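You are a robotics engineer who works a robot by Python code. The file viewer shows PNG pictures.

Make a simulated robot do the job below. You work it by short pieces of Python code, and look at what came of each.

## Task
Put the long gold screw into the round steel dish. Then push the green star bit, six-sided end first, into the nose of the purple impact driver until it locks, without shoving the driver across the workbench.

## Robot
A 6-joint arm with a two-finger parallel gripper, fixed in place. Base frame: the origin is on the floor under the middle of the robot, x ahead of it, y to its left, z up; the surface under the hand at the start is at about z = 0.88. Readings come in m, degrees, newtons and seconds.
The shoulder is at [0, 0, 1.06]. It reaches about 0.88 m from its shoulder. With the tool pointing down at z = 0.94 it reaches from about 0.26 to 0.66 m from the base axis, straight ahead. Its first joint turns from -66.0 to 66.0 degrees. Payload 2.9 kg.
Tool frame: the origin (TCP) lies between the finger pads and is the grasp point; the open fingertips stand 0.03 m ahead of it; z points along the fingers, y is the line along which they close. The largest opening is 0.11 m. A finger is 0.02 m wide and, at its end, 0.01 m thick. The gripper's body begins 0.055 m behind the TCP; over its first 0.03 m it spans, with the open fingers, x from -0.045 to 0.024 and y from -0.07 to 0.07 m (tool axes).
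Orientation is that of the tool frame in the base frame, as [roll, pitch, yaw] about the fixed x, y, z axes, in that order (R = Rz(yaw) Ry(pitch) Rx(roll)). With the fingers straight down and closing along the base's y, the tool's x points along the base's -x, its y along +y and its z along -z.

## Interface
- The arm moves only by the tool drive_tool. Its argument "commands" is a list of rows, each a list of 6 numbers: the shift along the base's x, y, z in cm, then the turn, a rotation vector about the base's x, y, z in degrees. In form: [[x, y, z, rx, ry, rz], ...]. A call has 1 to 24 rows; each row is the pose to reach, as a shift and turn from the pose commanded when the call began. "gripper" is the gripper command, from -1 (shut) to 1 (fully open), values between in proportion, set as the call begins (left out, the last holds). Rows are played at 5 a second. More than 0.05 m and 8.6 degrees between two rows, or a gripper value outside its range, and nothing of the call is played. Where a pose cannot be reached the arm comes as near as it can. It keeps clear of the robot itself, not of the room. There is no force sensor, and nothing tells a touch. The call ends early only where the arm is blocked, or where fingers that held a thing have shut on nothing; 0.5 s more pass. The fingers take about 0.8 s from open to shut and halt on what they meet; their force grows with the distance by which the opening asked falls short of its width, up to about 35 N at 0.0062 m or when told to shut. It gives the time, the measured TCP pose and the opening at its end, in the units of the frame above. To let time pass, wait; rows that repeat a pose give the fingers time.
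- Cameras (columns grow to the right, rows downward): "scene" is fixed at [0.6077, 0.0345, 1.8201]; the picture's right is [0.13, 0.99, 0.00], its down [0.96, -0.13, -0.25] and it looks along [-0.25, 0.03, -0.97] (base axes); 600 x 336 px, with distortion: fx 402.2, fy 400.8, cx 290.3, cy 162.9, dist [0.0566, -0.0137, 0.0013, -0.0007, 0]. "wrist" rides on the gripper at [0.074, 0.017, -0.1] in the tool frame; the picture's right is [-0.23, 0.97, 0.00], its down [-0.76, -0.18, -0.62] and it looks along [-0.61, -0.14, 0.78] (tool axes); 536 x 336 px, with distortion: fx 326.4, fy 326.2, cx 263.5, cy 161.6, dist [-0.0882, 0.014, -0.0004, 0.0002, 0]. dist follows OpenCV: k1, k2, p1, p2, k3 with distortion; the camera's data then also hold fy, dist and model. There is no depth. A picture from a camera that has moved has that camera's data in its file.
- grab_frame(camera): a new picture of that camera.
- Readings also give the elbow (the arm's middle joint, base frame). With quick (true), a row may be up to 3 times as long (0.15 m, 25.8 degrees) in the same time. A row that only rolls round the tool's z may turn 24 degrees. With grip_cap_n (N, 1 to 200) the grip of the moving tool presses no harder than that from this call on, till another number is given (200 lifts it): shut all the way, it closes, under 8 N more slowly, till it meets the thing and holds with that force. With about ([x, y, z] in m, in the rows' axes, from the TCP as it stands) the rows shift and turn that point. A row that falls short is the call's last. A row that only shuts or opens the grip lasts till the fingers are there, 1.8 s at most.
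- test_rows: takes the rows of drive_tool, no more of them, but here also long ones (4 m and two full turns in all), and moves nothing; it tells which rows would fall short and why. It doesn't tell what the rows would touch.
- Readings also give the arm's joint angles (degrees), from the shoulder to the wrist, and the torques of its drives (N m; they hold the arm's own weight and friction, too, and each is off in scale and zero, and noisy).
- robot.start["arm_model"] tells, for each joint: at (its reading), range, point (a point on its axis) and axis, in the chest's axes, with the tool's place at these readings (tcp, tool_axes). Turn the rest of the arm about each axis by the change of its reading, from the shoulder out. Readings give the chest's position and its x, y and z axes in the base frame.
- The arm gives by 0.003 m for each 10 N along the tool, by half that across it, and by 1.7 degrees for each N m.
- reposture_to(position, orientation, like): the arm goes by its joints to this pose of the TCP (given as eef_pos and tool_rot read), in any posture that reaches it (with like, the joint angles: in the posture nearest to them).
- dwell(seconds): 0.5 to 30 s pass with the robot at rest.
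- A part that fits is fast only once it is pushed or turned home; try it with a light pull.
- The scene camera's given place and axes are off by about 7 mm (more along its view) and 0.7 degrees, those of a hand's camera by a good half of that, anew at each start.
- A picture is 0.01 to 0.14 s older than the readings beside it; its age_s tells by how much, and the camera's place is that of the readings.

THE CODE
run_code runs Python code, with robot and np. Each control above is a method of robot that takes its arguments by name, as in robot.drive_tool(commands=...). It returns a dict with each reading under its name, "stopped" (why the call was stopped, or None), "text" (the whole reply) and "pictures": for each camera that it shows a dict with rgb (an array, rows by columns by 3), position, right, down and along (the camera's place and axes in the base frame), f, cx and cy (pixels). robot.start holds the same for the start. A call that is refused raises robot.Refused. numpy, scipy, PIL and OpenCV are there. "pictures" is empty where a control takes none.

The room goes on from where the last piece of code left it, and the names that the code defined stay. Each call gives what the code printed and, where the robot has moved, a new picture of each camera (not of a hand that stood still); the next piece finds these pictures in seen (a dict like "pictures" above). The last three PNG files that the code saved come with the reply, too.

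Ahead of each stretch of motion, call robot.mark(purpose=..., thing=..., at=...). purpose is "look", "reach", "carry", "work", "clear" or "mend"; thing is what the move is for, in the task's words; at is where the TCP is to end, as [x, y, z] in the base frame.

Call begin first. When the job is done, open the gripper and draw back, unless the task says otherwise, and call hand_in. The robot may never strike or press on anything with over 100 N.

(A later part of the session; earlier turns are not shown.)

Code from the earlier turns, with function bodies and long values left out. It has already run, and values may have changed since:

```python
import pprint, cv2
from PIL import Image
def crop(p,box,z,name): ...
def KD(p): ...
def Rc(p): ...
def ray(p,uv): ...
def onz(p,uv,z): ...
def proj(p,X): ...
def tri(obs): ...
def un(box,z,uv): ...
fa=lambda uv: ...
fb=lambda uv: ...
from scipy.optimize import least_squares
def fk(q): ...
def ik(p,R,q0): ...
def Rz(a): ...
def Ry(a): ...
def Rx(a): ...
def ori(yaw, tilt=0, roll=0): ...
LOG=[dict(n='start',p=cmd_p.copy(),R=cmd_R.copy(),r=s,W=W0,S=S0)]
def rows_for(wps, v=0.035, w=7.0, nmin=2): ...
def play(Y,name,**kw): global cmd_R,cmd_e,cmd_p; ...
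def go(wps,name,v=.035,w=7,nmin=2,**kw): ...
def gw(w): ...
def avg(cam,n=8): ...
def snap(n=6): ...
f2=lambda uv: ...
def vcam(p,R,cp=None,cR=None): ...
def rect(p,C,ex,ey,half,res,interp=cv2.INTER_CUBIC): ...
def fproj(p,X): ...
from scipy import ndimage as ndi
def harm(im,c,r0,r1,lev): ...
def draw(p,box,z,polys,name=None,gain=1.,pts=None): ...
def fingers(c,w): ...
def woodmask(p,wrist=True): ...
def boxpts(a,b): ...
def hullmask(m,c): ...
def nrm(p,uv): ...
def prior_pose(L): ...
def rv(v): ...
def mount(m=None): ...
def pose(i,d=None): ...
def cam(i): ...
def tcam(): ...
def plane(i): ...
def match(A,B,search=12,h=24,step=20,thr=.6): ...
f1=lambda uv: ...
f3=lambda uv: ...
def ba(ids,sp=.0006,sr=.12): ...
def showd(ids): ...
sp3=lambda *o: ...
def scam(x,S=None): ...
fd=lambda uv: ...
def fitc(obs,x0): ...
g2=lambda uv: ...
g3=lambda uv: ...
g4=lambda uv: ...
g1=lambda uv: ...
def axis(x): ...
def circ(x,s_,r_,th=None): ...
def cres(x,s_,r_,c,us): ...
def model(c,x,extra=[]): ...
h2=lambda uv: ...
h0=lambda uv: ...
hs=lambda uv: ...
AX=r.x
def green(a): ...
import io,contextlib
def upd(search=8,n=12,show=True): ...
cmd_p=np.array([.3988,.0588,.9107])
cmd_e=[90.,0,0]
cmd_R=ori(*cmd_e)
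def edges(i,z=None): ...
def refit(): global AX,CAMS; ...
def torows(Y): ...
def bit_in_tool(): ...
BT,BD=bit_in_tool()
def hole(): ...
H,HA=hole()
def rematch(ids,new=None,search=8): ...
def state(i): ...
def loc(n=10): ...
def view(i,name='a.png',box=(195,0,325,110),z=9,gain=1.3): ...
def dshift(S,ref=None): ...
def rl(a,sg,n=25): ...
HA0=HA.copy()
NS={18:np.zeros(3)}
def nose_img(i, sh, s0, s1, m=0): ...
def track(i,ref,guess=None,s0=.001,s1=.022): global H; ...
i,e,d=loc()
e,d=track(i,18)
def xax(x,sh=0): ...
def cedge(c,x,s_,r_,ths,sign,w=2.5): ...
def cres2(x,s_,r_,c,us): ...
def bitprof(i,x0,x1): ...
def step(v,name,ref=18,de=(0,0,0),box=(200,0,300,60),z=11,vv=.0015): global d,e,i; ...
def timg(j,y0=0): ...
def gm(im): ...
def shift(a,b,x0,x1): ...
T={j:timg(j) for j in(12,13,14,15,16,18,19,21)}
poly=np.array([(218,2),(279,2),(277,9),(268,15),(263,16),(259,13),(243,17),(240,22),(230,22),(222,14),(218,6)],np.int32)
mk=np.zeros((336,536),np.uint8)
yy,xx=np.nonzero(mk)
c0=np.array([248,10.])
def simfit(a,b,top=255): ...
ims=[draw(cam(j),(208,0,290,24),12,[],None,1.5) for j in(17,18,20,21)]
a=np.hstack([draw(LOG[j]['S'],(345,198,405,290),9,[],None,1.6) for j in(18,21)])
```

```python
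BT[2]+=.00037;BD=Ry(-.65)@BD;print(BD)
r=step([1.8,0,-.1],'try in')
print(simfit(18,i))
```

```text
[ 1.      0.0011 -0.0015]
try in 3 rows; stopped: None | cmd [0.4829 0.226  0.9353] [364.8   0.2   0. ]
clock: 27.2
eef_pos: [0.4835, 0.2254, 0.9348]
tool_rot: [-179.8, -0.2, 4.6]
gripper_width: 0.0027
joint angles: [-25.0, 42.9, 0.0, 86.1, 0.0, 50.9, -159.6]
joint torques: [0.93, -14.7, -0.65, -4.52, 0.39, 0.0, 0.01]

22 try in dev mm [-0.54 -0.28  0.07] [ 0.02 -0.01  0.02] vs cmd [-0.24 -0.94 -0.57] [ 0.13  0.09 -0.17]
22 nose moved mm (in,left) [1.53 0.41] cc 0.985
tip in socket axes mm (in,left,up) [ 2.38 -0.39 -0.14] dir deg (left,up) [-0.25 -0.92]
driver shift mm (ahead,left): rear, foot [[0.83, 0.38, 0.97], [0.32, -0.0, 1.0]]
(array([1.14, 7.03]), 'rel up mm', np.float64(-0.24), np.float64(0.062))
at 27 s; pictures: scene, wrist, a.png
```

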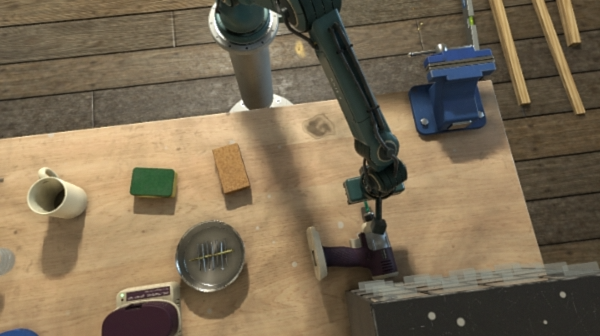

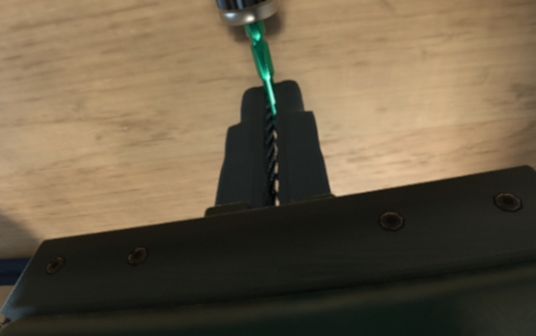

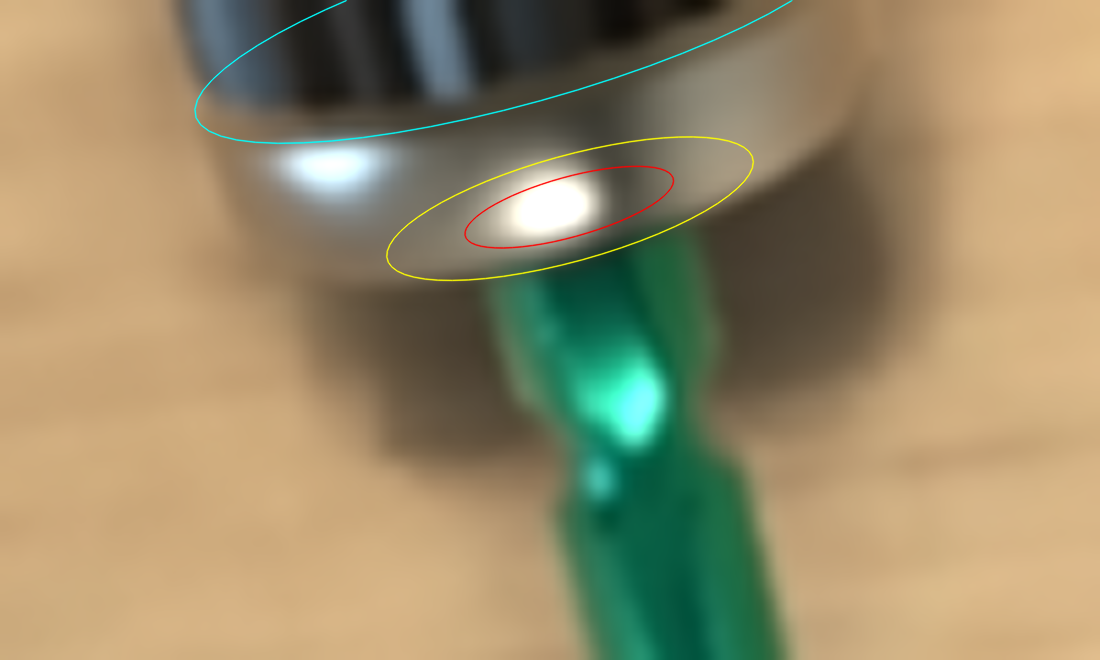

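```python
HA=Rz(4.45)@Ry(-1.35);AX[3]=4.45;AX[4]=1.35
def step(v,name,ref=None,de=(0,0,0),box=(200,0,320,110),z=8,vv=.002):
    global i,e,d
    ref=max(NS) if ref is None else ref
    en=np.array(cmd_e)+de
    r=go([(cmd_p+cmd_R@BT+HA@(np.array(v)*1e-3)-ori(*en)@BT,en)],name,v=vv)
    with contextlib.redirect_stdout(io.StringIO()): i,e,d=loc()
    showd([i]);e,d=track(i,ref);view(i,box=box,z=z);dshift(LOG[-1]['S']);return r
r=step([5,.2,0],'push',de=(-.1,.9,0))
```

```text
push 4 rows; stopped: None | cmd [0.4875 0.2266 0.9347] [364.7   1.1   0. ]
clock: 28.2
eef_pos: [0.4861, 0.2265, 0.9329]
tool_rot: [179.8, -1.0, 4.7]
gripper_width: 0.0027
joint angles: [-25.2, 43.0, 0.0, 85.8, 0.8, 50.3, -160.0]
joint torques: [0.12, -15.13, -0.63, -4.69, 0.31, -0.13, 0.0]

23 push dev mm [ 0.03 -0.91  1.  ] [ 0.1  -0.06 -0.04] vs cmd [-1.04 -0.93  0.39] [-0.09  0.02 -0.09]
23 nose moved mm (in,left) [1.71 0.47] cc 0.962
tip in socket axes mm (in,left,up) [ 6.45 -0.22  0.87] dir deg (left,up) [ 0.1  -0.18]
driver shift mm (ahead,left): rear, foot [[1.19, 0.44, 0.95], [0.73, -0.06, 1.0]]
at 28 s; pictures: scene, wrist, a.png
```

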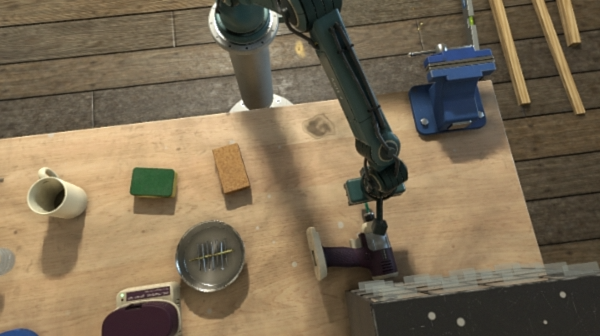

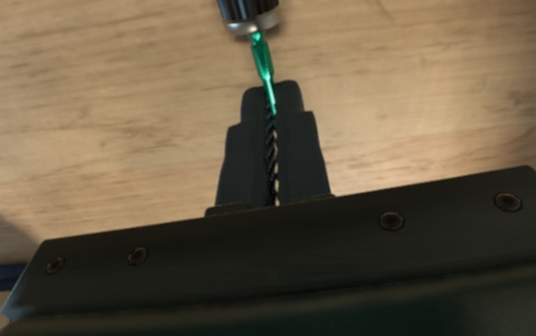

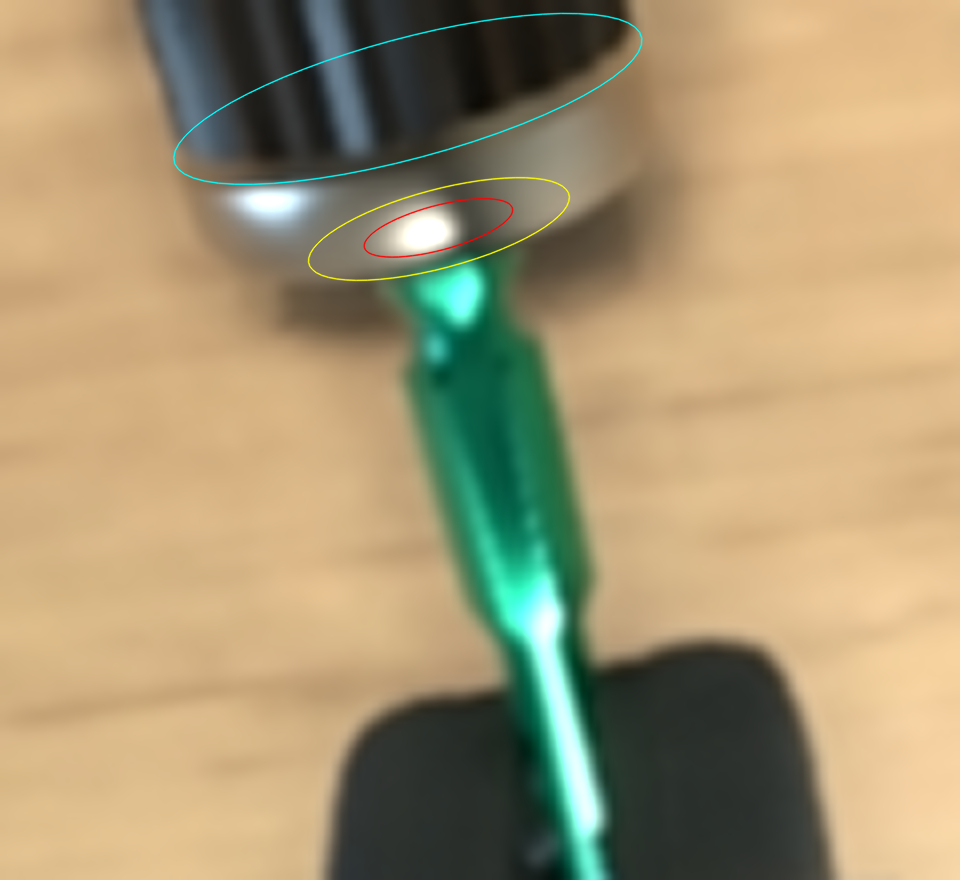

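```python
r=step([7,.1,-.8],'push')
```

```text
push 5 rows; stopped: None | cmd [0.4945 0.2272 0.9341] [364.7   1.1   0. ]
clock: 29.6
eef_pos: [0.4942, 0.2279, 0.9336]
tool_rot: [179.9, -1.1, 4.7]
gripper_width: 0.0027
joint angles: [-25.0, 44.0, 0.0, 83.9, 0.8, 51.1, -160.3]
joint torques: [0.46, -16.02, -0.6, -4.24, 0.27, -0.22, 0.0]

24 push dev mm [-0.54 -0.96  0.94] [ 0.04  0.   -0.07] vs cmd [-0.79 -0.63  0.7 ] [-0.09  0.   -0.1 ]
24 nose moved mm (in,left) [1.77 0.62] cc 0.971
tip in socket axes mm (in,left,up) [13.69  0.    0.38] dir deg (left,up) [ 0.09 -0.17]
driver shift mm (ahead,left): rear, foot [[1.07, 0.31, 0.96], [0.46, 0.05, 0.99]]
at 30 s; pictures: scene, wrist, a.png
```

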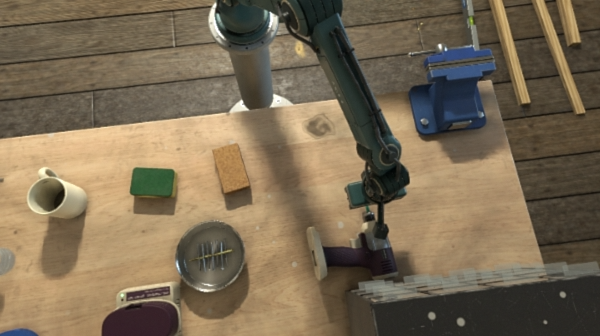

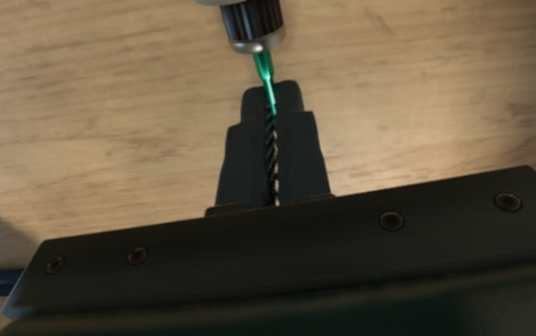

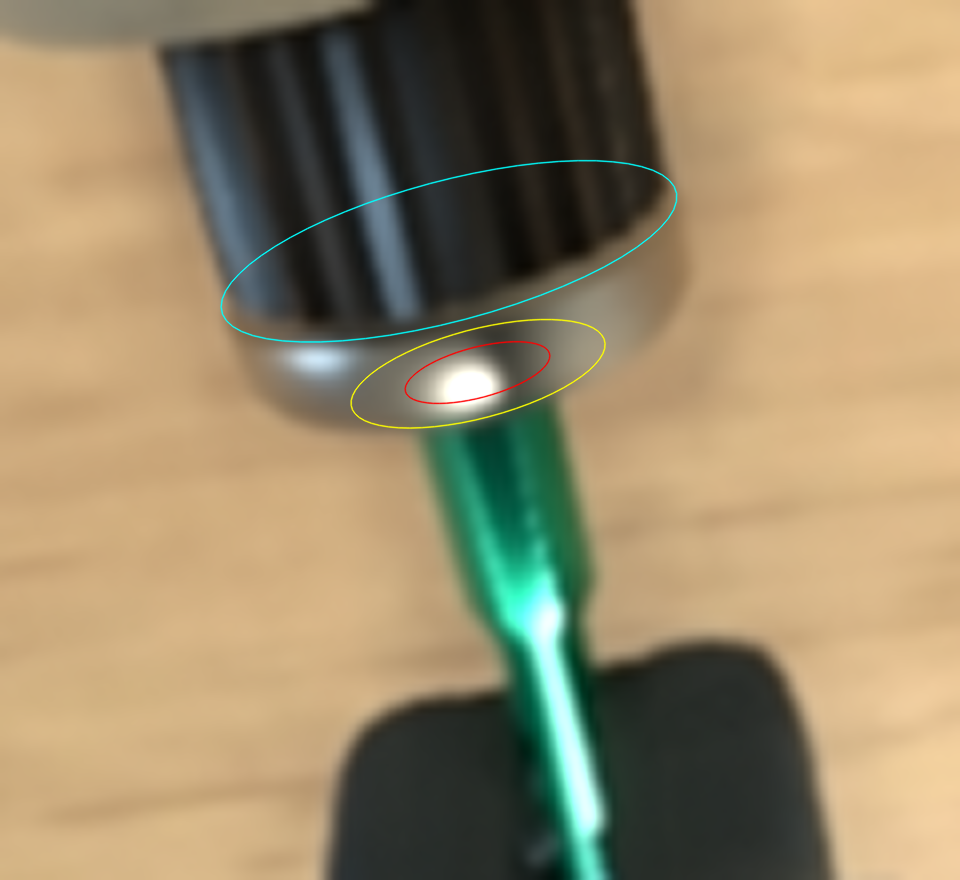

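```python
r=step([5,-.1,-.4],'push')
```

```text
push 4 rows; stopped: None | cmd [0.4995 0.2275 0.9338] [364.7   1.1   0. ]
clock: 30.6
eef_pos: [0.4995, 0.2265, 0.9339]
tool_rot: [179.9, -1.1, 4.7]
gripper_width: 0.0027
joint angles: [-24.7, 44.6, 0.0, 82.6, 0.8, 51.7, -160.6]
joint torques: [0.06, -15.2, -0.66, -4.62, 0.46, -0.04, 0.06]

25 push dev mm [-0.54 -0.15  0.11] [ 0.07 -0.   -0.01] vs cmd [-0.51 -0.91  0.65] [-0.03 -0.03 -0.03]
25 nose moved mm (in,left) [1.56 0.61] cc 0.979
tip in socket axes mm (in,left,up) [19.17 -0.31 -0.04] dir deg (left,up) [ 0.16 -0.13]
driver shift mm (ahead,left): rear, foot [[1.11, 0.07, 0.96], [0.25, 0.02, 0.99]]
at 31 s; pictures: scene, wrist, a.png
```

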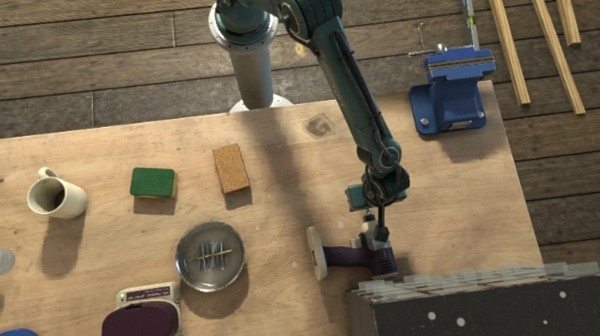

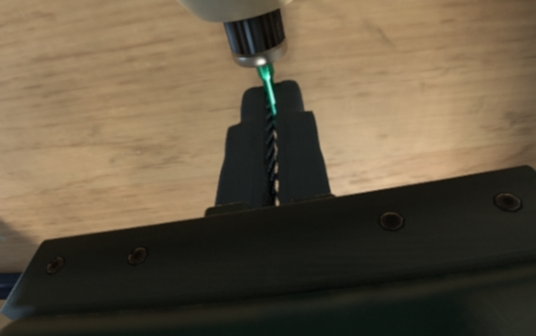

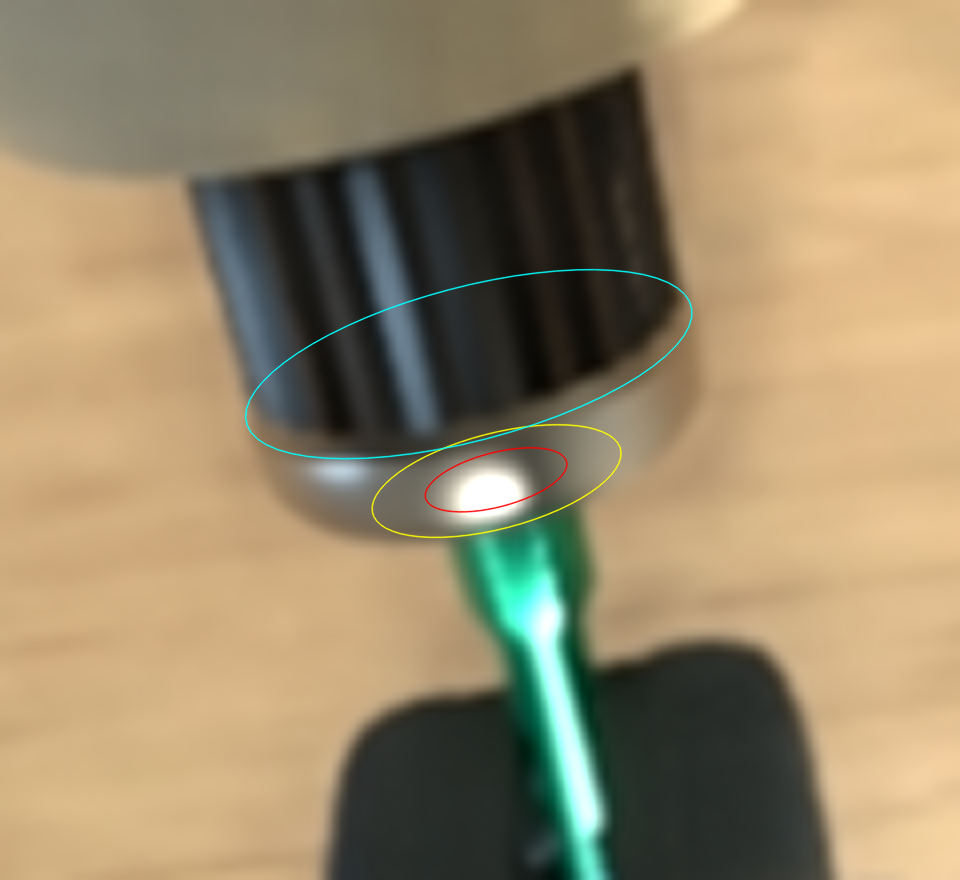

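```python
r=step([3.5,.1,0],'push',vv=.0015)
```

```text
push 4 rows; stopped: None | cmd [0.5029 0.2279 0.9339] [364.7   1.1   0. ]
clock: 31.7
eef_pos: [0.5013, 0.2275, 0.934]
tool_rot: [179.9, -0.9, 4.8]
gripper_width: 0.0027
joint angles: [-24.6, 45.1, 0.0, 81.7, 0.6, 52.4, -160.7]
joint torques: [1.48, -15.28, -0.6, -5.32, 0.69, -0.49, 0.04]

26 push dev mm [-0.12 -0.66  0.21] [ 0.08 -0.1  -0.03] vs cmd [-1.45 -0.92  0.55] [-0.01  0.16  0.07]
26 nose moved mm (in,left) [3.27 0.7 ] cc 0.996
tip in socket axes mm (in,left,up) [19.93 -0.15 -0.25] dir deg (left,up) [ 0.26 -0.32]
driver shift mm (ahead,left): rear, foot [[2.69, 0.39, 0.89], [0.73, -0.37, 0.98]]
at 32 s; pictures: scene, wrist, a.png
```

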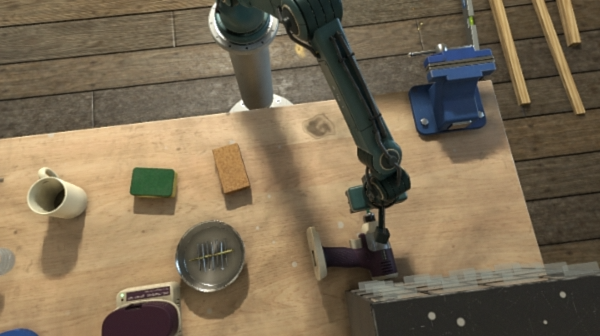

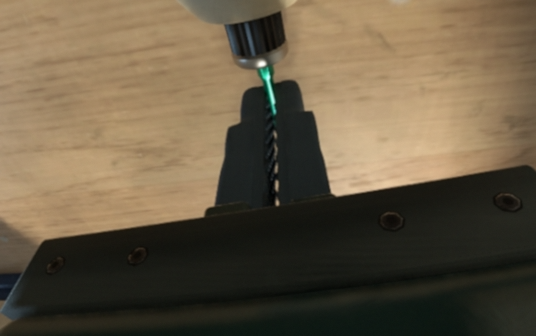

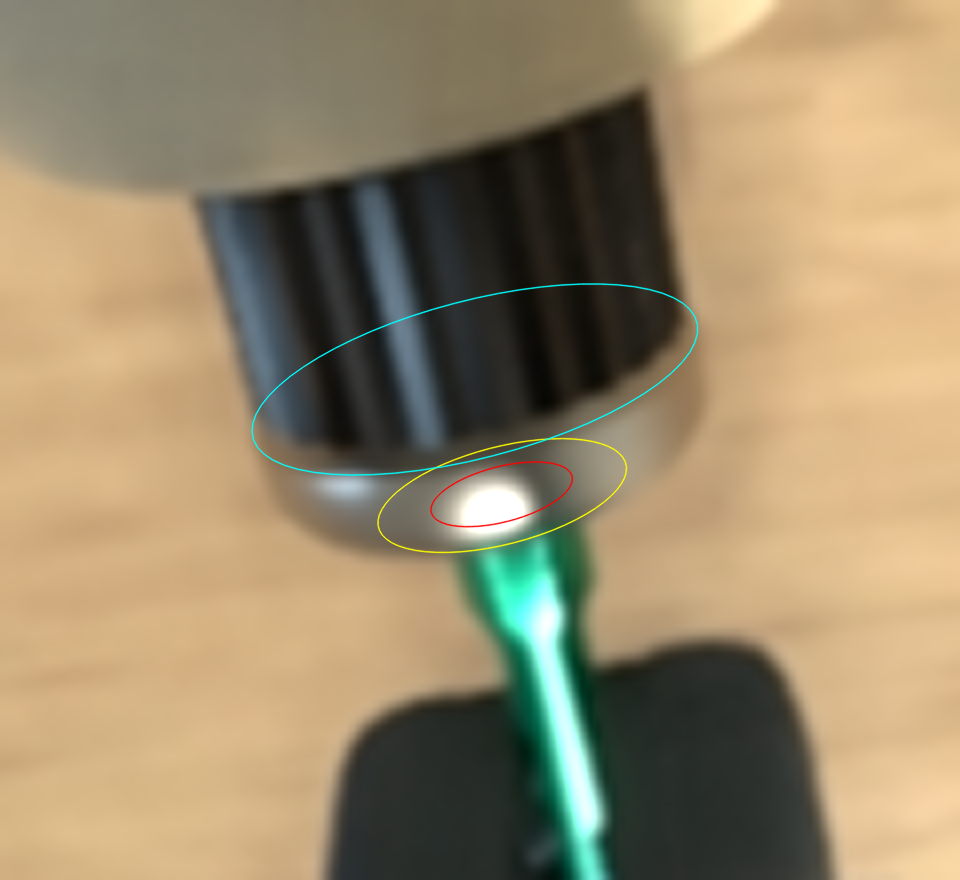

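```python
robot.mark(purpose='work',thing='green star bit',at=[float(v) for v in cmd_p+HA@[-.0045,0,0]])
r=step([-4.5,0,0],'pull',vv=.0015)
```

```text
pull 5 rows; stopped: None | cmd [0.4985 0.2275 0.9338] [364.7   1.1   0. ]
clock: 32.9
eef_pos: [0.4986, 0.2268, 0.9341]
tool_rot: [179.9, -1.0, 4.6]
gripper_width: 0.0027
joint angles: [-24.8, 44.6, 0.0, 82.7, 0.9, 51.7, -160.4]
joint torques: [-0.4, -16.15, -0.59, -4.08, 0.19, -0.19, 0.02]

27 pull dev mm [-0.22 -0.35  0.32] [ 0.04 -0.12  0.03] vs cmd [ 0.02 -0.44  0.49] [-0.07 -0.07 -0.13]
27 nose moved mm (in,left) [3.69 0.73] cc 0.988
tip in socket axes mm (in,left,up) [16.62 -0.   -0.19] dir deg (left,up) [ 0.06 -0.09]
driver shift mm (ahead,left): rear, foot [[2.68, 0.45, 0.88], [0.89, -0.31, 0.99]]
at 33 s; pictures: scene, wrist, a.png
```

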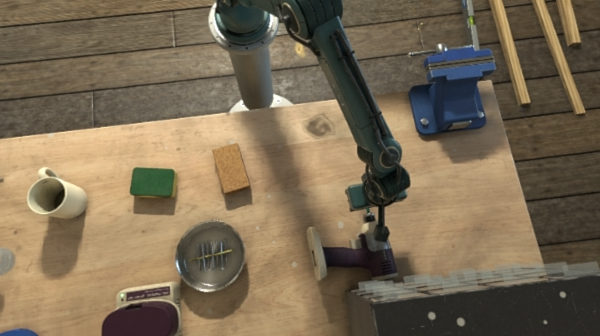

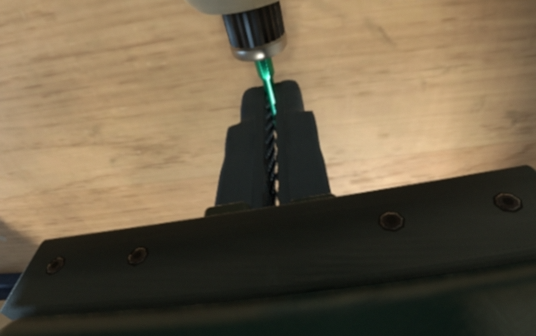

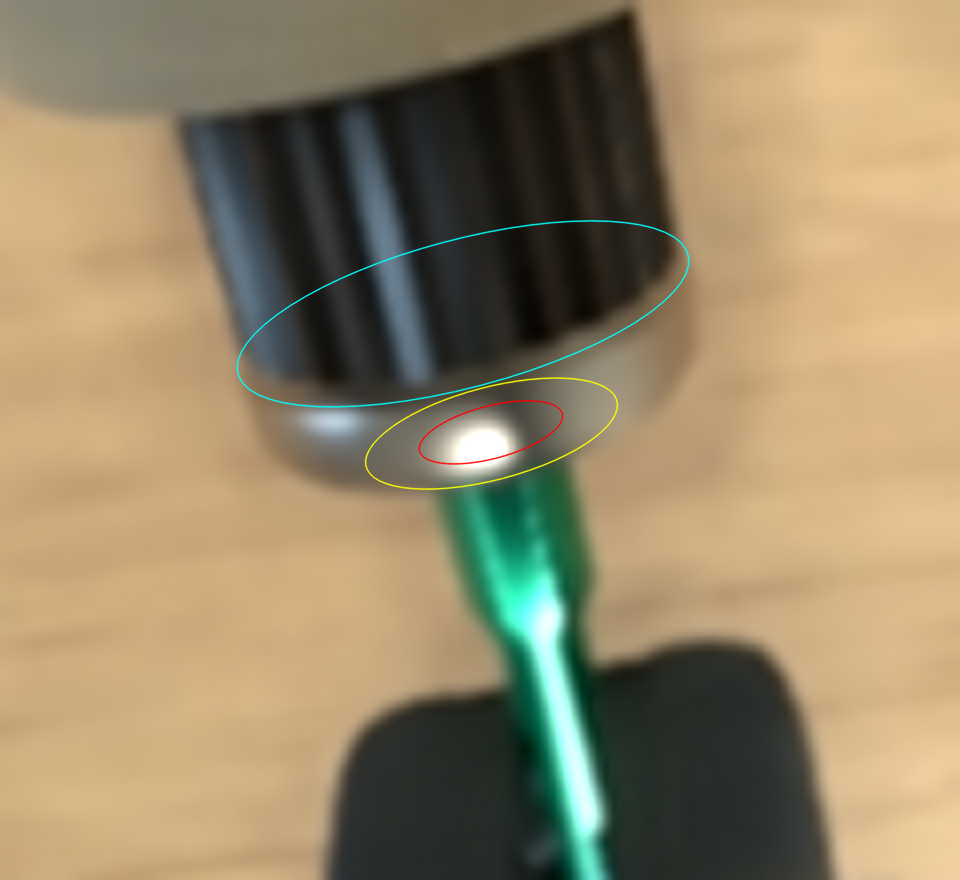

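```python
HA=Rz(4.0)@Ry(-1.35);AX[3]=4.0
robot.mark(purpose='work',thing='green star bit',at=[float(v) for v in cmd_p+HA@[.0068,0,-.0013]])
def path(vs,name,de=(0,0,0),box=(200,0,320,110),z=8,**kw):
    global i,e,d
    ref=max(NS);en=np.array(cmd_e)+de
    r=play([np.r_[cmd_p+cmd_R@BT+HA@(np.array(v)*1e-3)-ori(*en)@BT,en] for v in vs],name,**kw)
    with contextlib.redirect_stdout(io.StringIO()): i,e,d=loc()
    showd([i]);e,d=track(i,ref);view(i,box=box,z=z);dshift(LOG[-1]['S']);return r
r=path([(1,-.1,-.7),(3,-.2,-1.3),(5.2,-.3,-1.3),(6.8,-.3,-1.3)],'press',de=(-.3,0,0))
```

```text
press 4 rows; stopped: None | cmd [0.5053 0.2279 0.9327] [364.4   1.1   0. ]
clock: 34.0
eef_pos: [0.5037, 0.229, 0.9339]
tool_rot: [179.9, -1.0, 4.7]
gripper_width: 0.0027
joint angles: [-24.6, 45.3, 0.0, 81.4, 0.7, 52.5, -160.7]
joint torques: [1.7, -14.46, -0.65, -5.01, 0.61, -0.73, 0.03]

28 press dev mm [-0.45 -0.88  0.36] [ 0.12 -0.1  -0.01] vs cmd [-2.33 -0.52  1.68] [-0.02  0.05  0.32]
28 nose moved mm (in,left) [4.97 0.86] cc 0.99
tip in socket axes mm (in,left,up) [19.76  0.12 -0.31] dir deg (left,up) [ 0.66 -0.21]
driver shift mm (ahead,left): rear, foot [[3.82, 0.98, 0.83], [1.12, -0.43, 0.98]]
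at 34 s; pictures: scene, wrist, a.png
```

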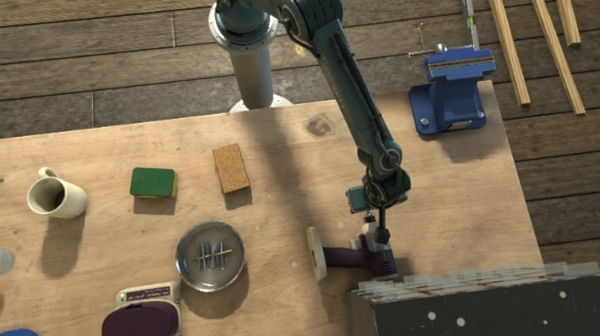

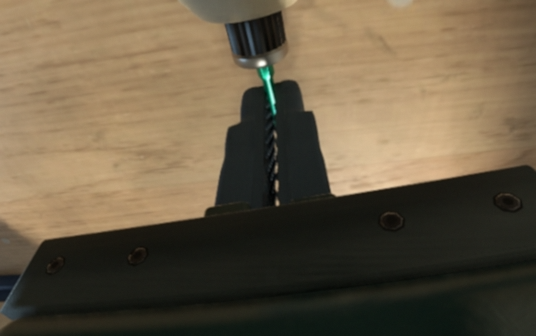

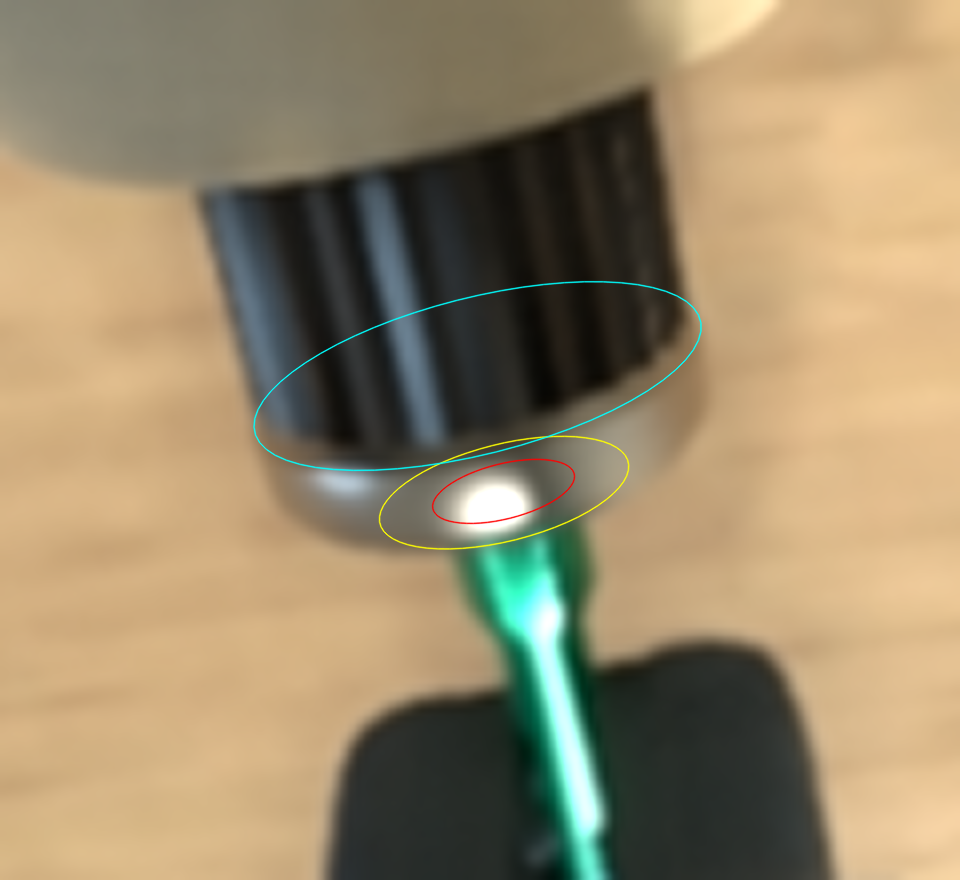

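```python
robot.mark(purpose='work',thing='green star bit',at=[float(v) for v in cmd_p+HA@[-.004,0,.0011]])
r=path([(-1.3,.1,.6),(-2.5,.2,1.1),(-3.4,.2,1.1),(-4,.2,1.1)],'pull2')
```

```text
pull2 4 rows; stopped: None | cmd [0.5012 0.2278 0.9337] [364.4   1.1   0. ]
clock: 35.0
eef_pos: [0.5006, 0.2269, 0.9331]
tool_rot: [179.8, -1.1, 4.6]
gripper_width: 0.0027
joint angles: [-24.8, 44.9, 0.0, 82.1, 0.9, 52.0, -160.5]
joint torques: [-0.45, -14.54, -0.64, -4.22, -0.04, 0.08, 0.03]

29 pull2 dev mm [ 0.04 -0.27  0.58] [ 0.07 -0.07 -0.06] vs cmd [-0.41 -0.41  0.52] [-0.1  -0.12  0.16]
29 nose moved mm (in,left) [5.06 0.85] cc 0.991
tip in socket axes mm (in,left,up) [17.64  0.15 -0.31] dir deg (left,up) [ 0.5  -0.05]
driver shift mm (ahead,left): rear, foot [[3.97, 1.09, 0.82], [1.16, -0.49, 0.98]]
at 35 s; pictures: scene, wrist, a.png
```

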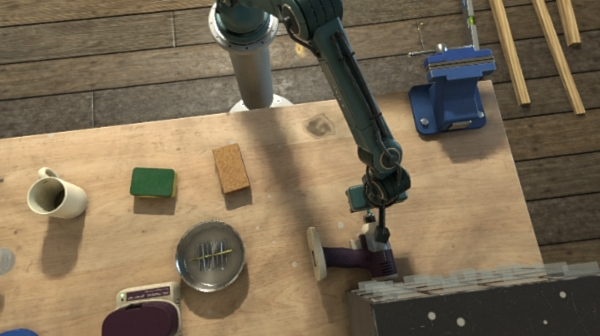

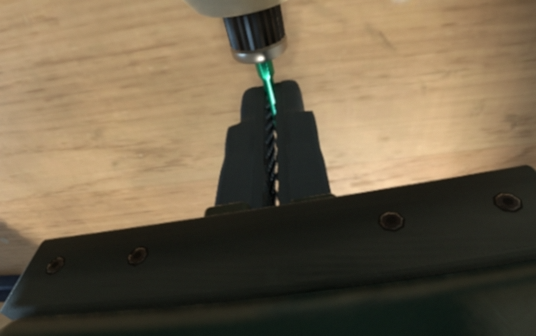

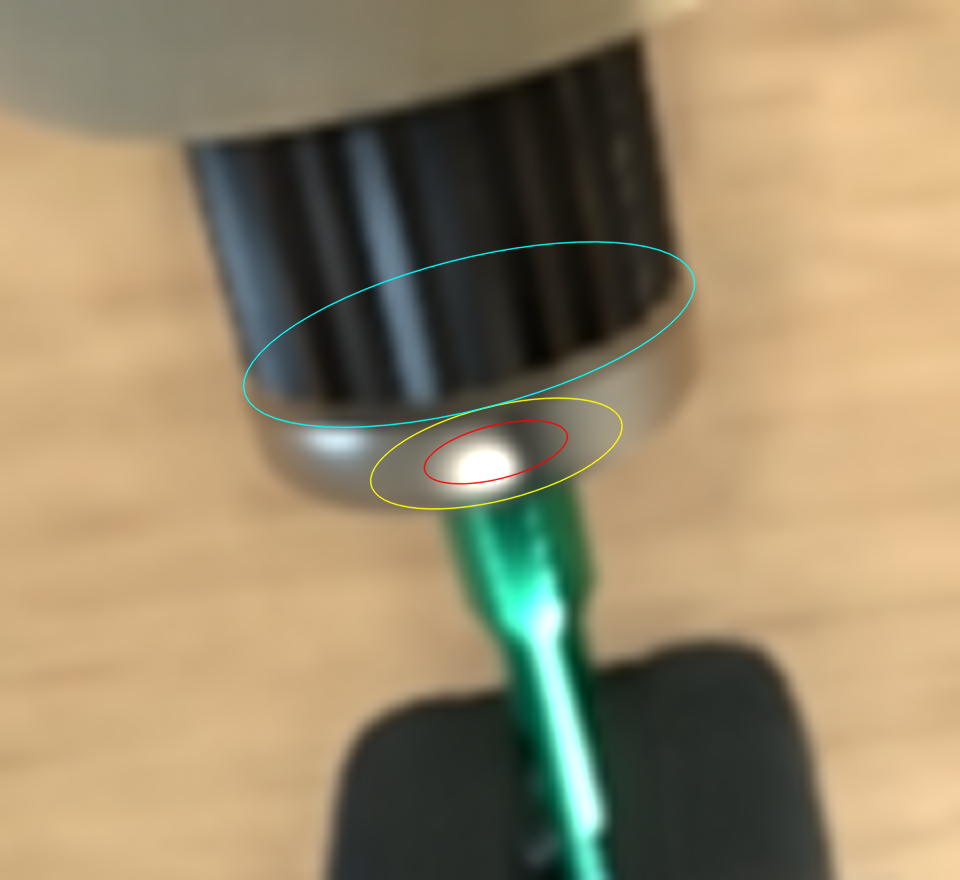

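```python
HA=Rz(3.5)@Ry(-1.35);AX[3]=3.5
LB=.0563;depth=.01764;SA=.059;RB=.0285;FT=.0306
def pinch_pose(w,roll,yaw=273.5,sa=SA):
    R=ori(yaw,0,roll);A=H+HA@[sa,0,RB];return A-R@[0,-w/2,FT],R
ROLL=22.2;WO=.108
Pc,Rp=pinch_pose(WO,ROLL);Sx=H+HA@[-(LB-depth),0,0]
print(Pc,Rp[:,2],'star tip in tool',Rp.T@(Sx-Pc))
robot.mark(purpose='clear',thing='green star bit',at=[float(v) for v in cmd_p+[0,0,.02]])
Y=rows_for([(cmd_p+[0,0,.03],(362,1,0)),(cmd_p+[.004,.001,.058],(335,0,6)),(Pc-.04*Rp[:,2],(285,0,19)),(Pc-.016*Rp[:,2],(273.5,0,ROLL))],v=.018,w=8)
Y=np.vstack([[np.r_[cmd_p,cmd_e]]*3,Y])
for y in Y[3:]:
    R=ori(*y[3:]);print(y.round(3),[(HA.T@(y[:3]+R@[0,sg*.054,FT]-H)*1e3).round() for sg in(-1,1)])
print(robot.test_rows(commands=torows(Y))['text'])
```

```text
[0.5213 0.2291 0.9454] [ 0.3771  0.0231 -0.9259] star tip in tool [0.     0.0474 0.0225]
[  0.501   0.228   0.942 364.208   1.092   0.   ] [array([-23.,  54.,   5.]), array([-22., -54.,   5.])]
[  0.501   0.228   0.959 362.698   1.029   0.   ] [array([-22.,  54.,  22.]), array([-23., -54.,  22.])]
[  0.502   0.228   0.975 357.06    0.754   0.821] [array([-15.,  54.,  38.]), array([-27., -53.,  37.])]
[  0.503   0.228   0.984 349.627   0.405   2.495] [array([-7., 54., 48.]), array([-33., -51.,  44.])]
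[  0.505   0.229   0.989 342.212   0.128   4.265] [array([ 2., 53., 55.]), array([-38., -47.,  48.])]
[  0.505   0.229   0.992 334.797   0.      6.048] [array([ 9., 51., 59.]), array([-42., -44.,  49.])]
[  0.505   0.229   0.991 327.384   0.      7.848] [array([16., 47., 61.]), array([-47., -39.,  47.])]
[  0.506   0.229   0.991 319.986   0.      9.706] [array([23., 43., 62.]), array([-51., -34.,  45.])]
[  0.506   0.229   0.99  312.601   0.     11.612] [array([28., 38., 63.]), array([-54., -29.,  43.])]
[  0.506   0.228   0.989 305.224   0.     13.556] [array([33., 32., 63.]), array([-56., -24.,  40.])]
[  0.506   0.228   0.987 297.855   0.     15.527] [array([38., 25., 63.]), array([-58., -18.,  37.])]
[  0.506   0.228   0.985 290.491   0.     17.514] [array([41., 18., 63.]), array([-58., -12.,  33.])]
[  0.507   0.228   0.981 283.129   0.     19.51 ] [array([44., 10., 61.]), array([-57.,  -7.,  28.])]
[  0.513   0.229   0.967 276.14    0.     21.457] [array([51.,  3., 49.]), array([-51.,  -2.,  12.])]
[  0.515   0.229   0.96  273.5     0.     22.2  ] [array([53., -0., 43.]), array([-48.,   0.,   5.])]
every row is in reach
at 35 s; pictures: scene, wrist
```

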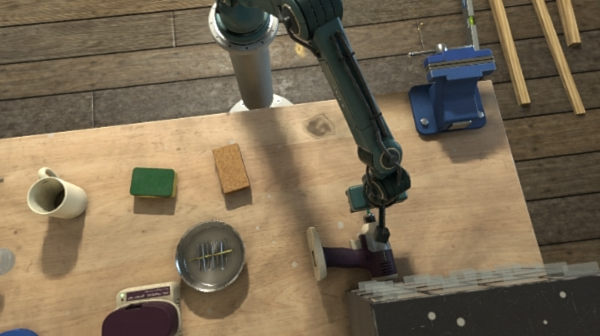

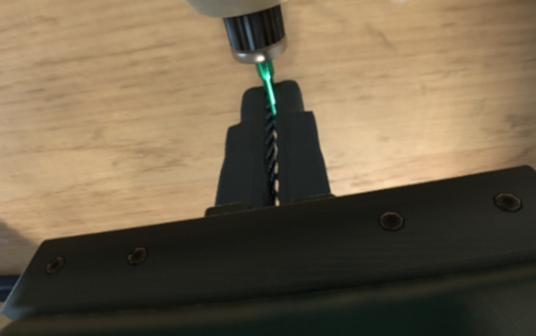

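```python
Y=rows_for([(cmd_p+[0,0,.018],(360,1,0)),(cmd_p+[.003,.001,.042],(330,0,6)),(Pc-.034*Rp[:,2],(285,0,19)),(Pc-.016*Rp[:,2],(273.5,0,ROLL))],v=.016,w=8)
Y=np.vstack([np.r_[cmd_p,cmd_e],np.r_[cmd_p,cmd_e],Y])
robot.mark(purpose='reach',thing='green star bit and purple impact driver',at=[float(v) for v in Pc])
r=play(Y,'straddle',gripper=gw(WO))
try:
    i,e,d=loc()
except Exception as ex: print(ex);i=len(LOG)-1
c=cam(i);x=AX.copy();x[:3]=H
draw(c,(90,0,500,240),3,model(c,x,[tuple(AX[10:12]),tuple(AX[12:14])])+[fproj(c,np.array([Sx,H]))],'a.png',1.2);dshift(LOG[-1]['S'])
```

```text
straddle 16 rows; stopped: None | cmd [0.5153 0.2288 0.9602] [273.5   0.   22.2]
clock: 40.2
eef_pos: [0.5147, 0.2278, 0.96]
tool_rot: [-157.8, -0.2, -86.5]
gripper_width: 0.1085
joint angles: [-28.3, 36.9, 0.0, 95.7, 10.4, 26.7, -71.7]
joint torques: [0.03, -14.2, -0.63, -4.39, 0.55, -0.43, 0.06]

122 matches 0.37
30 straddle dev mm [-1.41 -0.92 -0.03] [ 0.11 -0.04  0.02] vs cmd [-1.62 -1.64  0.3 ] [-0.08 -0.08  0.06]
tip in socket axes mm (in,left,up) [  0.08 -42.46  27.69] dir deg (left,up) [-57.3    0.15]
driver shift mm (ahead,left): rear, foot [[5.22, 0.22, 0.78], [1.16, -0.75, 0.98]]
at 40 s; pictures: scene, wrist, a.png
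```

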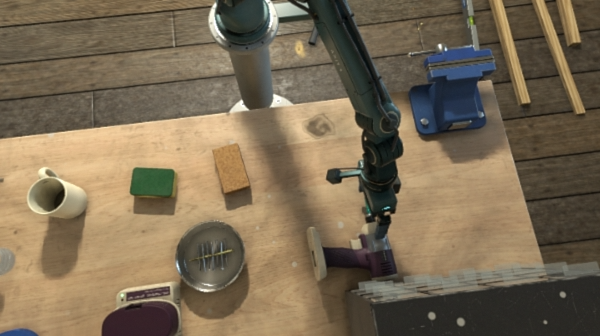

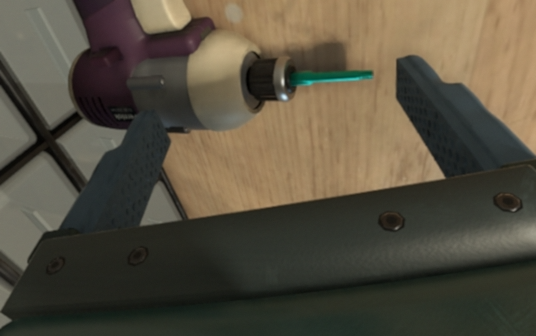

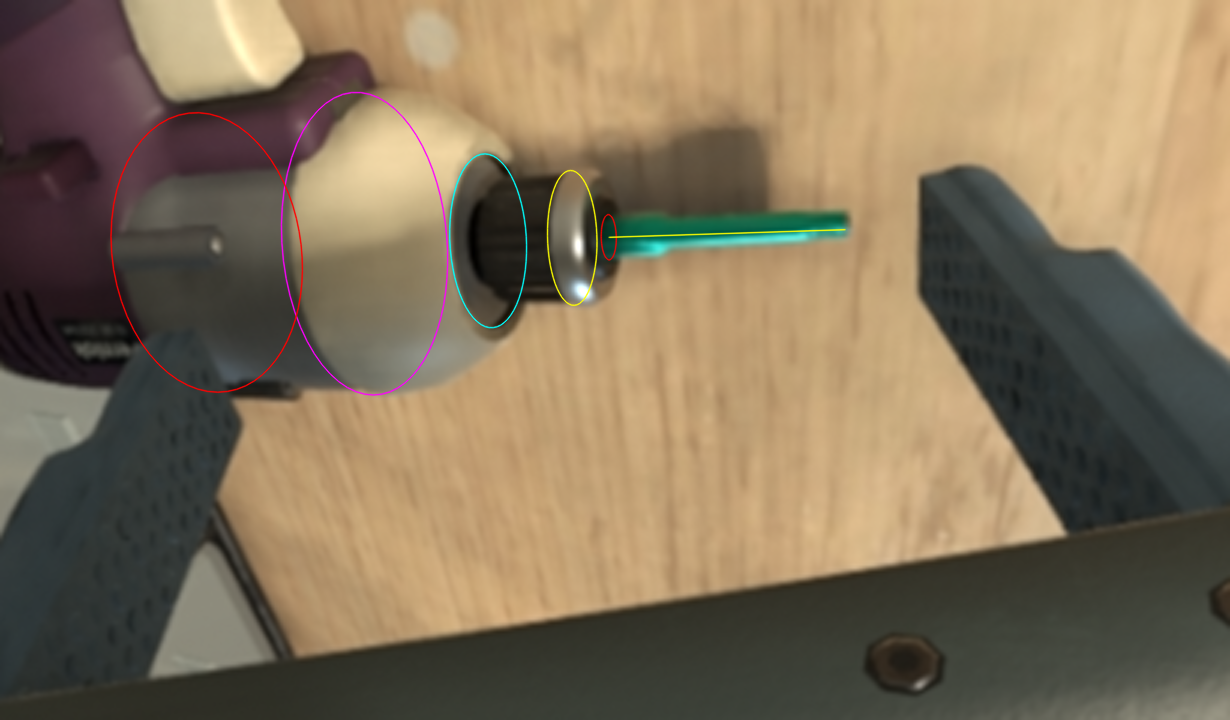

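```python
ROLL=23.5;WO=.1048;ERR=np.array([-.0014,-.0015,.0003])
Pc,Rp=pinch_pose(WO,ROLL,sa=.0585);Sx=H+HA@[-(LB-depth)-.0003,0,-.0015];print(Rp.T@(Sx-Pc))
robot.mark(purpose='reach',thing='green star bit and purple impact driver',at=[float(v) for v in Pc])
r=go([(Pc-ERR+[0,0,.0002],(273.5,0,ROLL))],'touch',v=.006,gripper=gw(WO))
def look(name='a.png'):
    with contextlib.redirect_stdout(io.StringIO()): i,_,_=loc()
    showd([i]);c=cam(i);x=AX.copy();x[:3]=H;p,R=pose(i);w=LOG[i]['r']['gripper_width']
    print('tips',[(HA.T@(p+R@[0,sg*w/2,FT]-H)*1e3).round(1) for sg in(-1,1)])
    draw(c,(120,30,450,200),4,model(c,x,[tuple(AX[10:12])])+[fproj(c,np.array([Sx,H]))],name,1.3);dshift(LOG[-1]['S']);return i
i=look()
```

```text
[0.     0.0492 0.0216]
touch 5 rows; stopped: None | cmd [0.5235 0.2307 0.9445] [273.5   0.   23.5]
clock: 41.5
eef_pos: [0.5237, 0.2308, 0.9434]
tool_rot: [-156.6, -0.2, -86.5]
gripper_width: 0.105
joint angles: [-28.3, 39.2, 0.0, 95.3, 10.7, 23.7, -71.4]
joint torques: [0.12, -13.79, -0.6, -4.45, 0.66, -0.47, 0.0]

31 touch dev mm [-1.91 -0.82  0.29] [-0.01 -0.09  0.02] vs cmd [-1.81 -0.88 -0.4 ] [-0.16 -0.05  0.  ]
tips [array([58.2,  0.6, 28.1]), array([-39. ,   0.5, -11.6])]
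driver shift mm (ahead,left): rear, foot [[4.68, 0.49, 0.81], [0.91, -0.62, 0.98]]
at 42 s; pictures: scene, wrist, a.png
```

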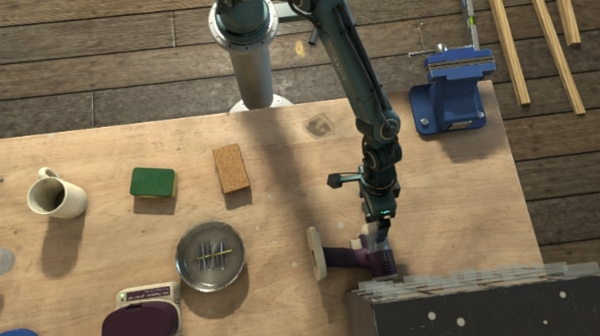

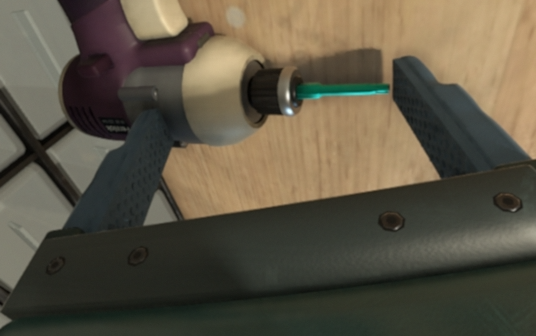

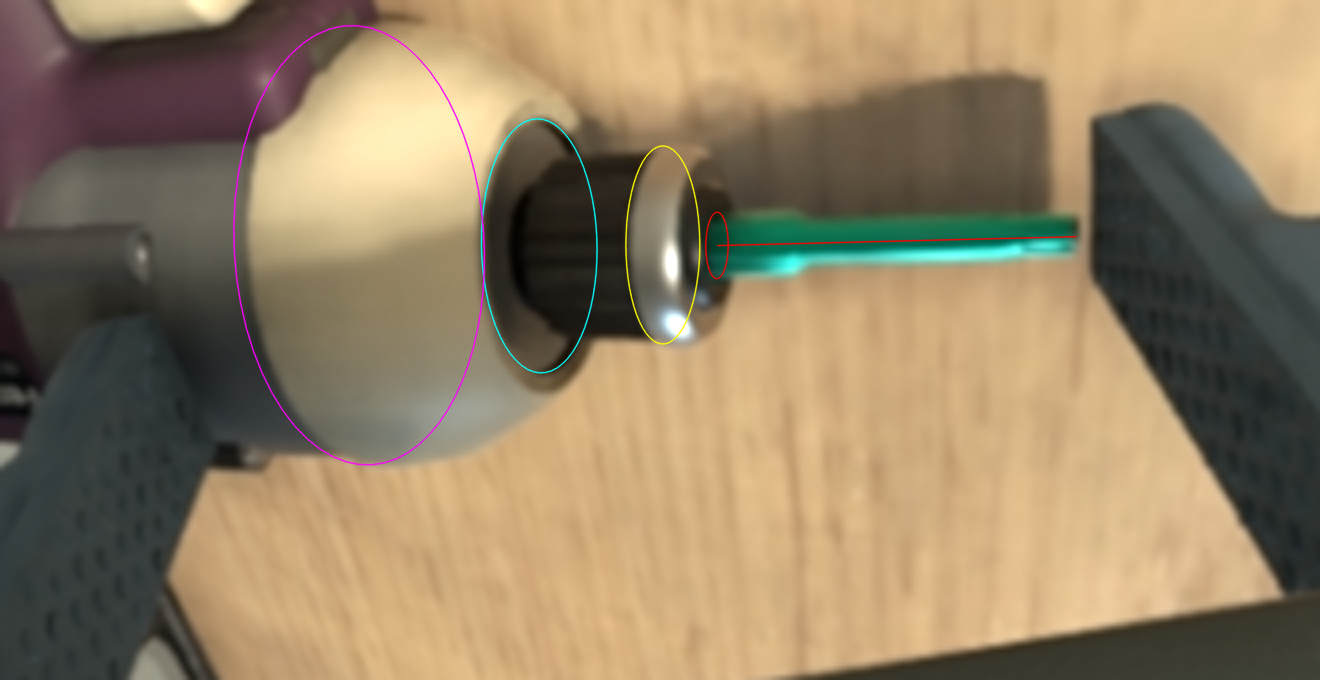

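```python
robot.mark(purpose='work',thing='green star bit',at=[float(v) for v in cmd_p+HA@[.002,0,-.003]])
r=play([np.r_[cmd_p+[0,0,-.003],cmd_e]],'hold down')
if r['stopped'] is None:
    r=play([np.r_[cmd_p+HA@[.0015,0,0],cmd_e],np.r_[cmd_p+HA@[.002,0,0],cmd_e]],'squeeze',gripper=gw(.091),grip_cap_n=20)
i=look()
```

```text
hold down 1 rows; stopped: None | cmd [0.5235 0.2307 0.9415] [273.5   0.   23.5]
clock: 41.9
eef_pos: [0.5239, 0.2309, 0.943]
tool_rot: [-156.1, 0.0, -86.4]
gripper_width: 0.105
joint angles: [-28.4, 39.3, 0.0, 95.5, 10.8, 23.1, -71.3]
joint torques: [-0.12, -12.11, -0.69, -3.25, 0.42, -0.4, 0.05]

squeeze 2 rows; stopped: None | cmd [0.5255 0.2308 0.9416] [273.5   0.   23.5]
clock: 42.8
eef_pos: [0.5262, 0.2314, 0.9447]
tool_rot: [-155.5, 0.1, -86.7]
gripper_width: 0.0947
joint angles: [-28.3, 39.2, 0.0, 95.4, 10.8, 22.5, -71.1]
joint torques: [0.01, -10.13, -0.71, -2.51, 0.28, -0.03, -0.11]

33 squeeze dev mm [-2.4  -0.98  0.25] [-0.01 -0.02  0.07] vs cmd [-1.48 -0.59  3.72] [ 0.19 -1.02 -0.15]
tips [array([56. ,  0.8, 28.2]), array([-31.1,   1.1,  -9.1])]
driver shift mm (ahead,left): rear, foot [[4.86, 0.47, 0.81], [0.83, -0.61, 0.98]]
at 43 s; pictures: scene, wrist, a.png
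```

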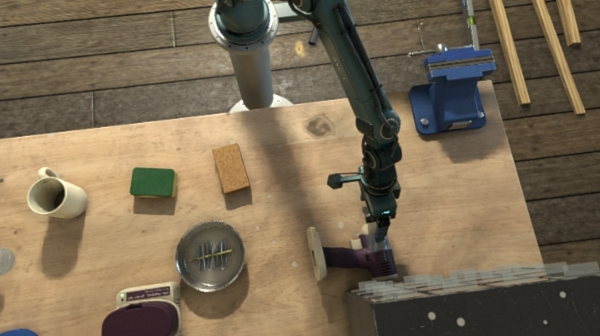

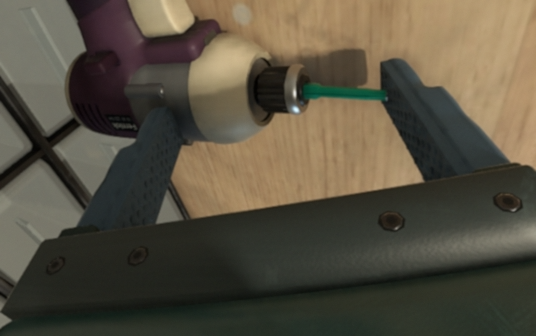

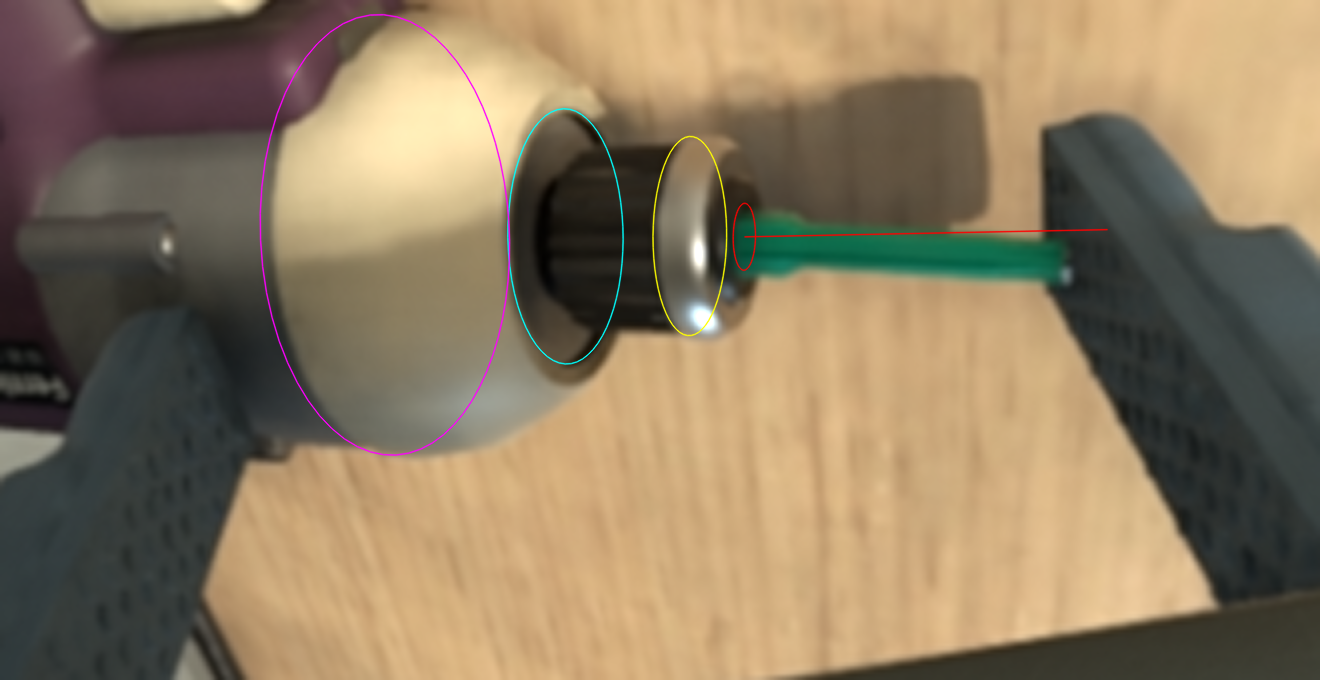

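```python
c=cam(33);p,R=pose(33)
o,dd=ray(c,un((120,30),4,(1066,261)))
for t in(-.001,0,.001,.002,.003):
    k=(t-HA[:,1]@(o-H))/(HA[:,1]@dd);X=o+k*dd;print((HA.T@(X-H)*1e3).round(1),(R.T@(X-p)*1e3).round(1))
def side(j):
    c=cam(j);v=H-c['position'];v-=HA[:,0]*(v@HA[:,0]);v/=np.linalg.norm(v);n=np.cross(HA[:,0],v);n*=np.sign(n[2])
    im=np.ascontiguousarray(np.clip(rect(c,H-.008*HA[:,0],-HA[:,0],n,(.038,.013),.00007)*1.4,0,255).astype(np.uint8));cv2.line(im,(0,186),(2000,186),(255,0,0),1);return im
Image.fromarray(np.vstack([side(j) for j in(30,31,33)])).save('a.png')
draw(LOG[-1]['S'],(345,175,410,250),12,[],'b.png',1.5);
```

```text
[-35.9  -1.    6.7] [ 2.1 45.6 14.2]
[-35.7  -0.    5. ] [ 1.1 46.1 15.9]
[-35.5   1.    3.3] [ 0.1 46.6 17.5]
[-35.3   2.    1.6] [-0.9 47.  19.2]
[-35.    3.   -0.1] [-1.9 47.5 20.8]
at 43 s; pictures: a.png, b.png
```

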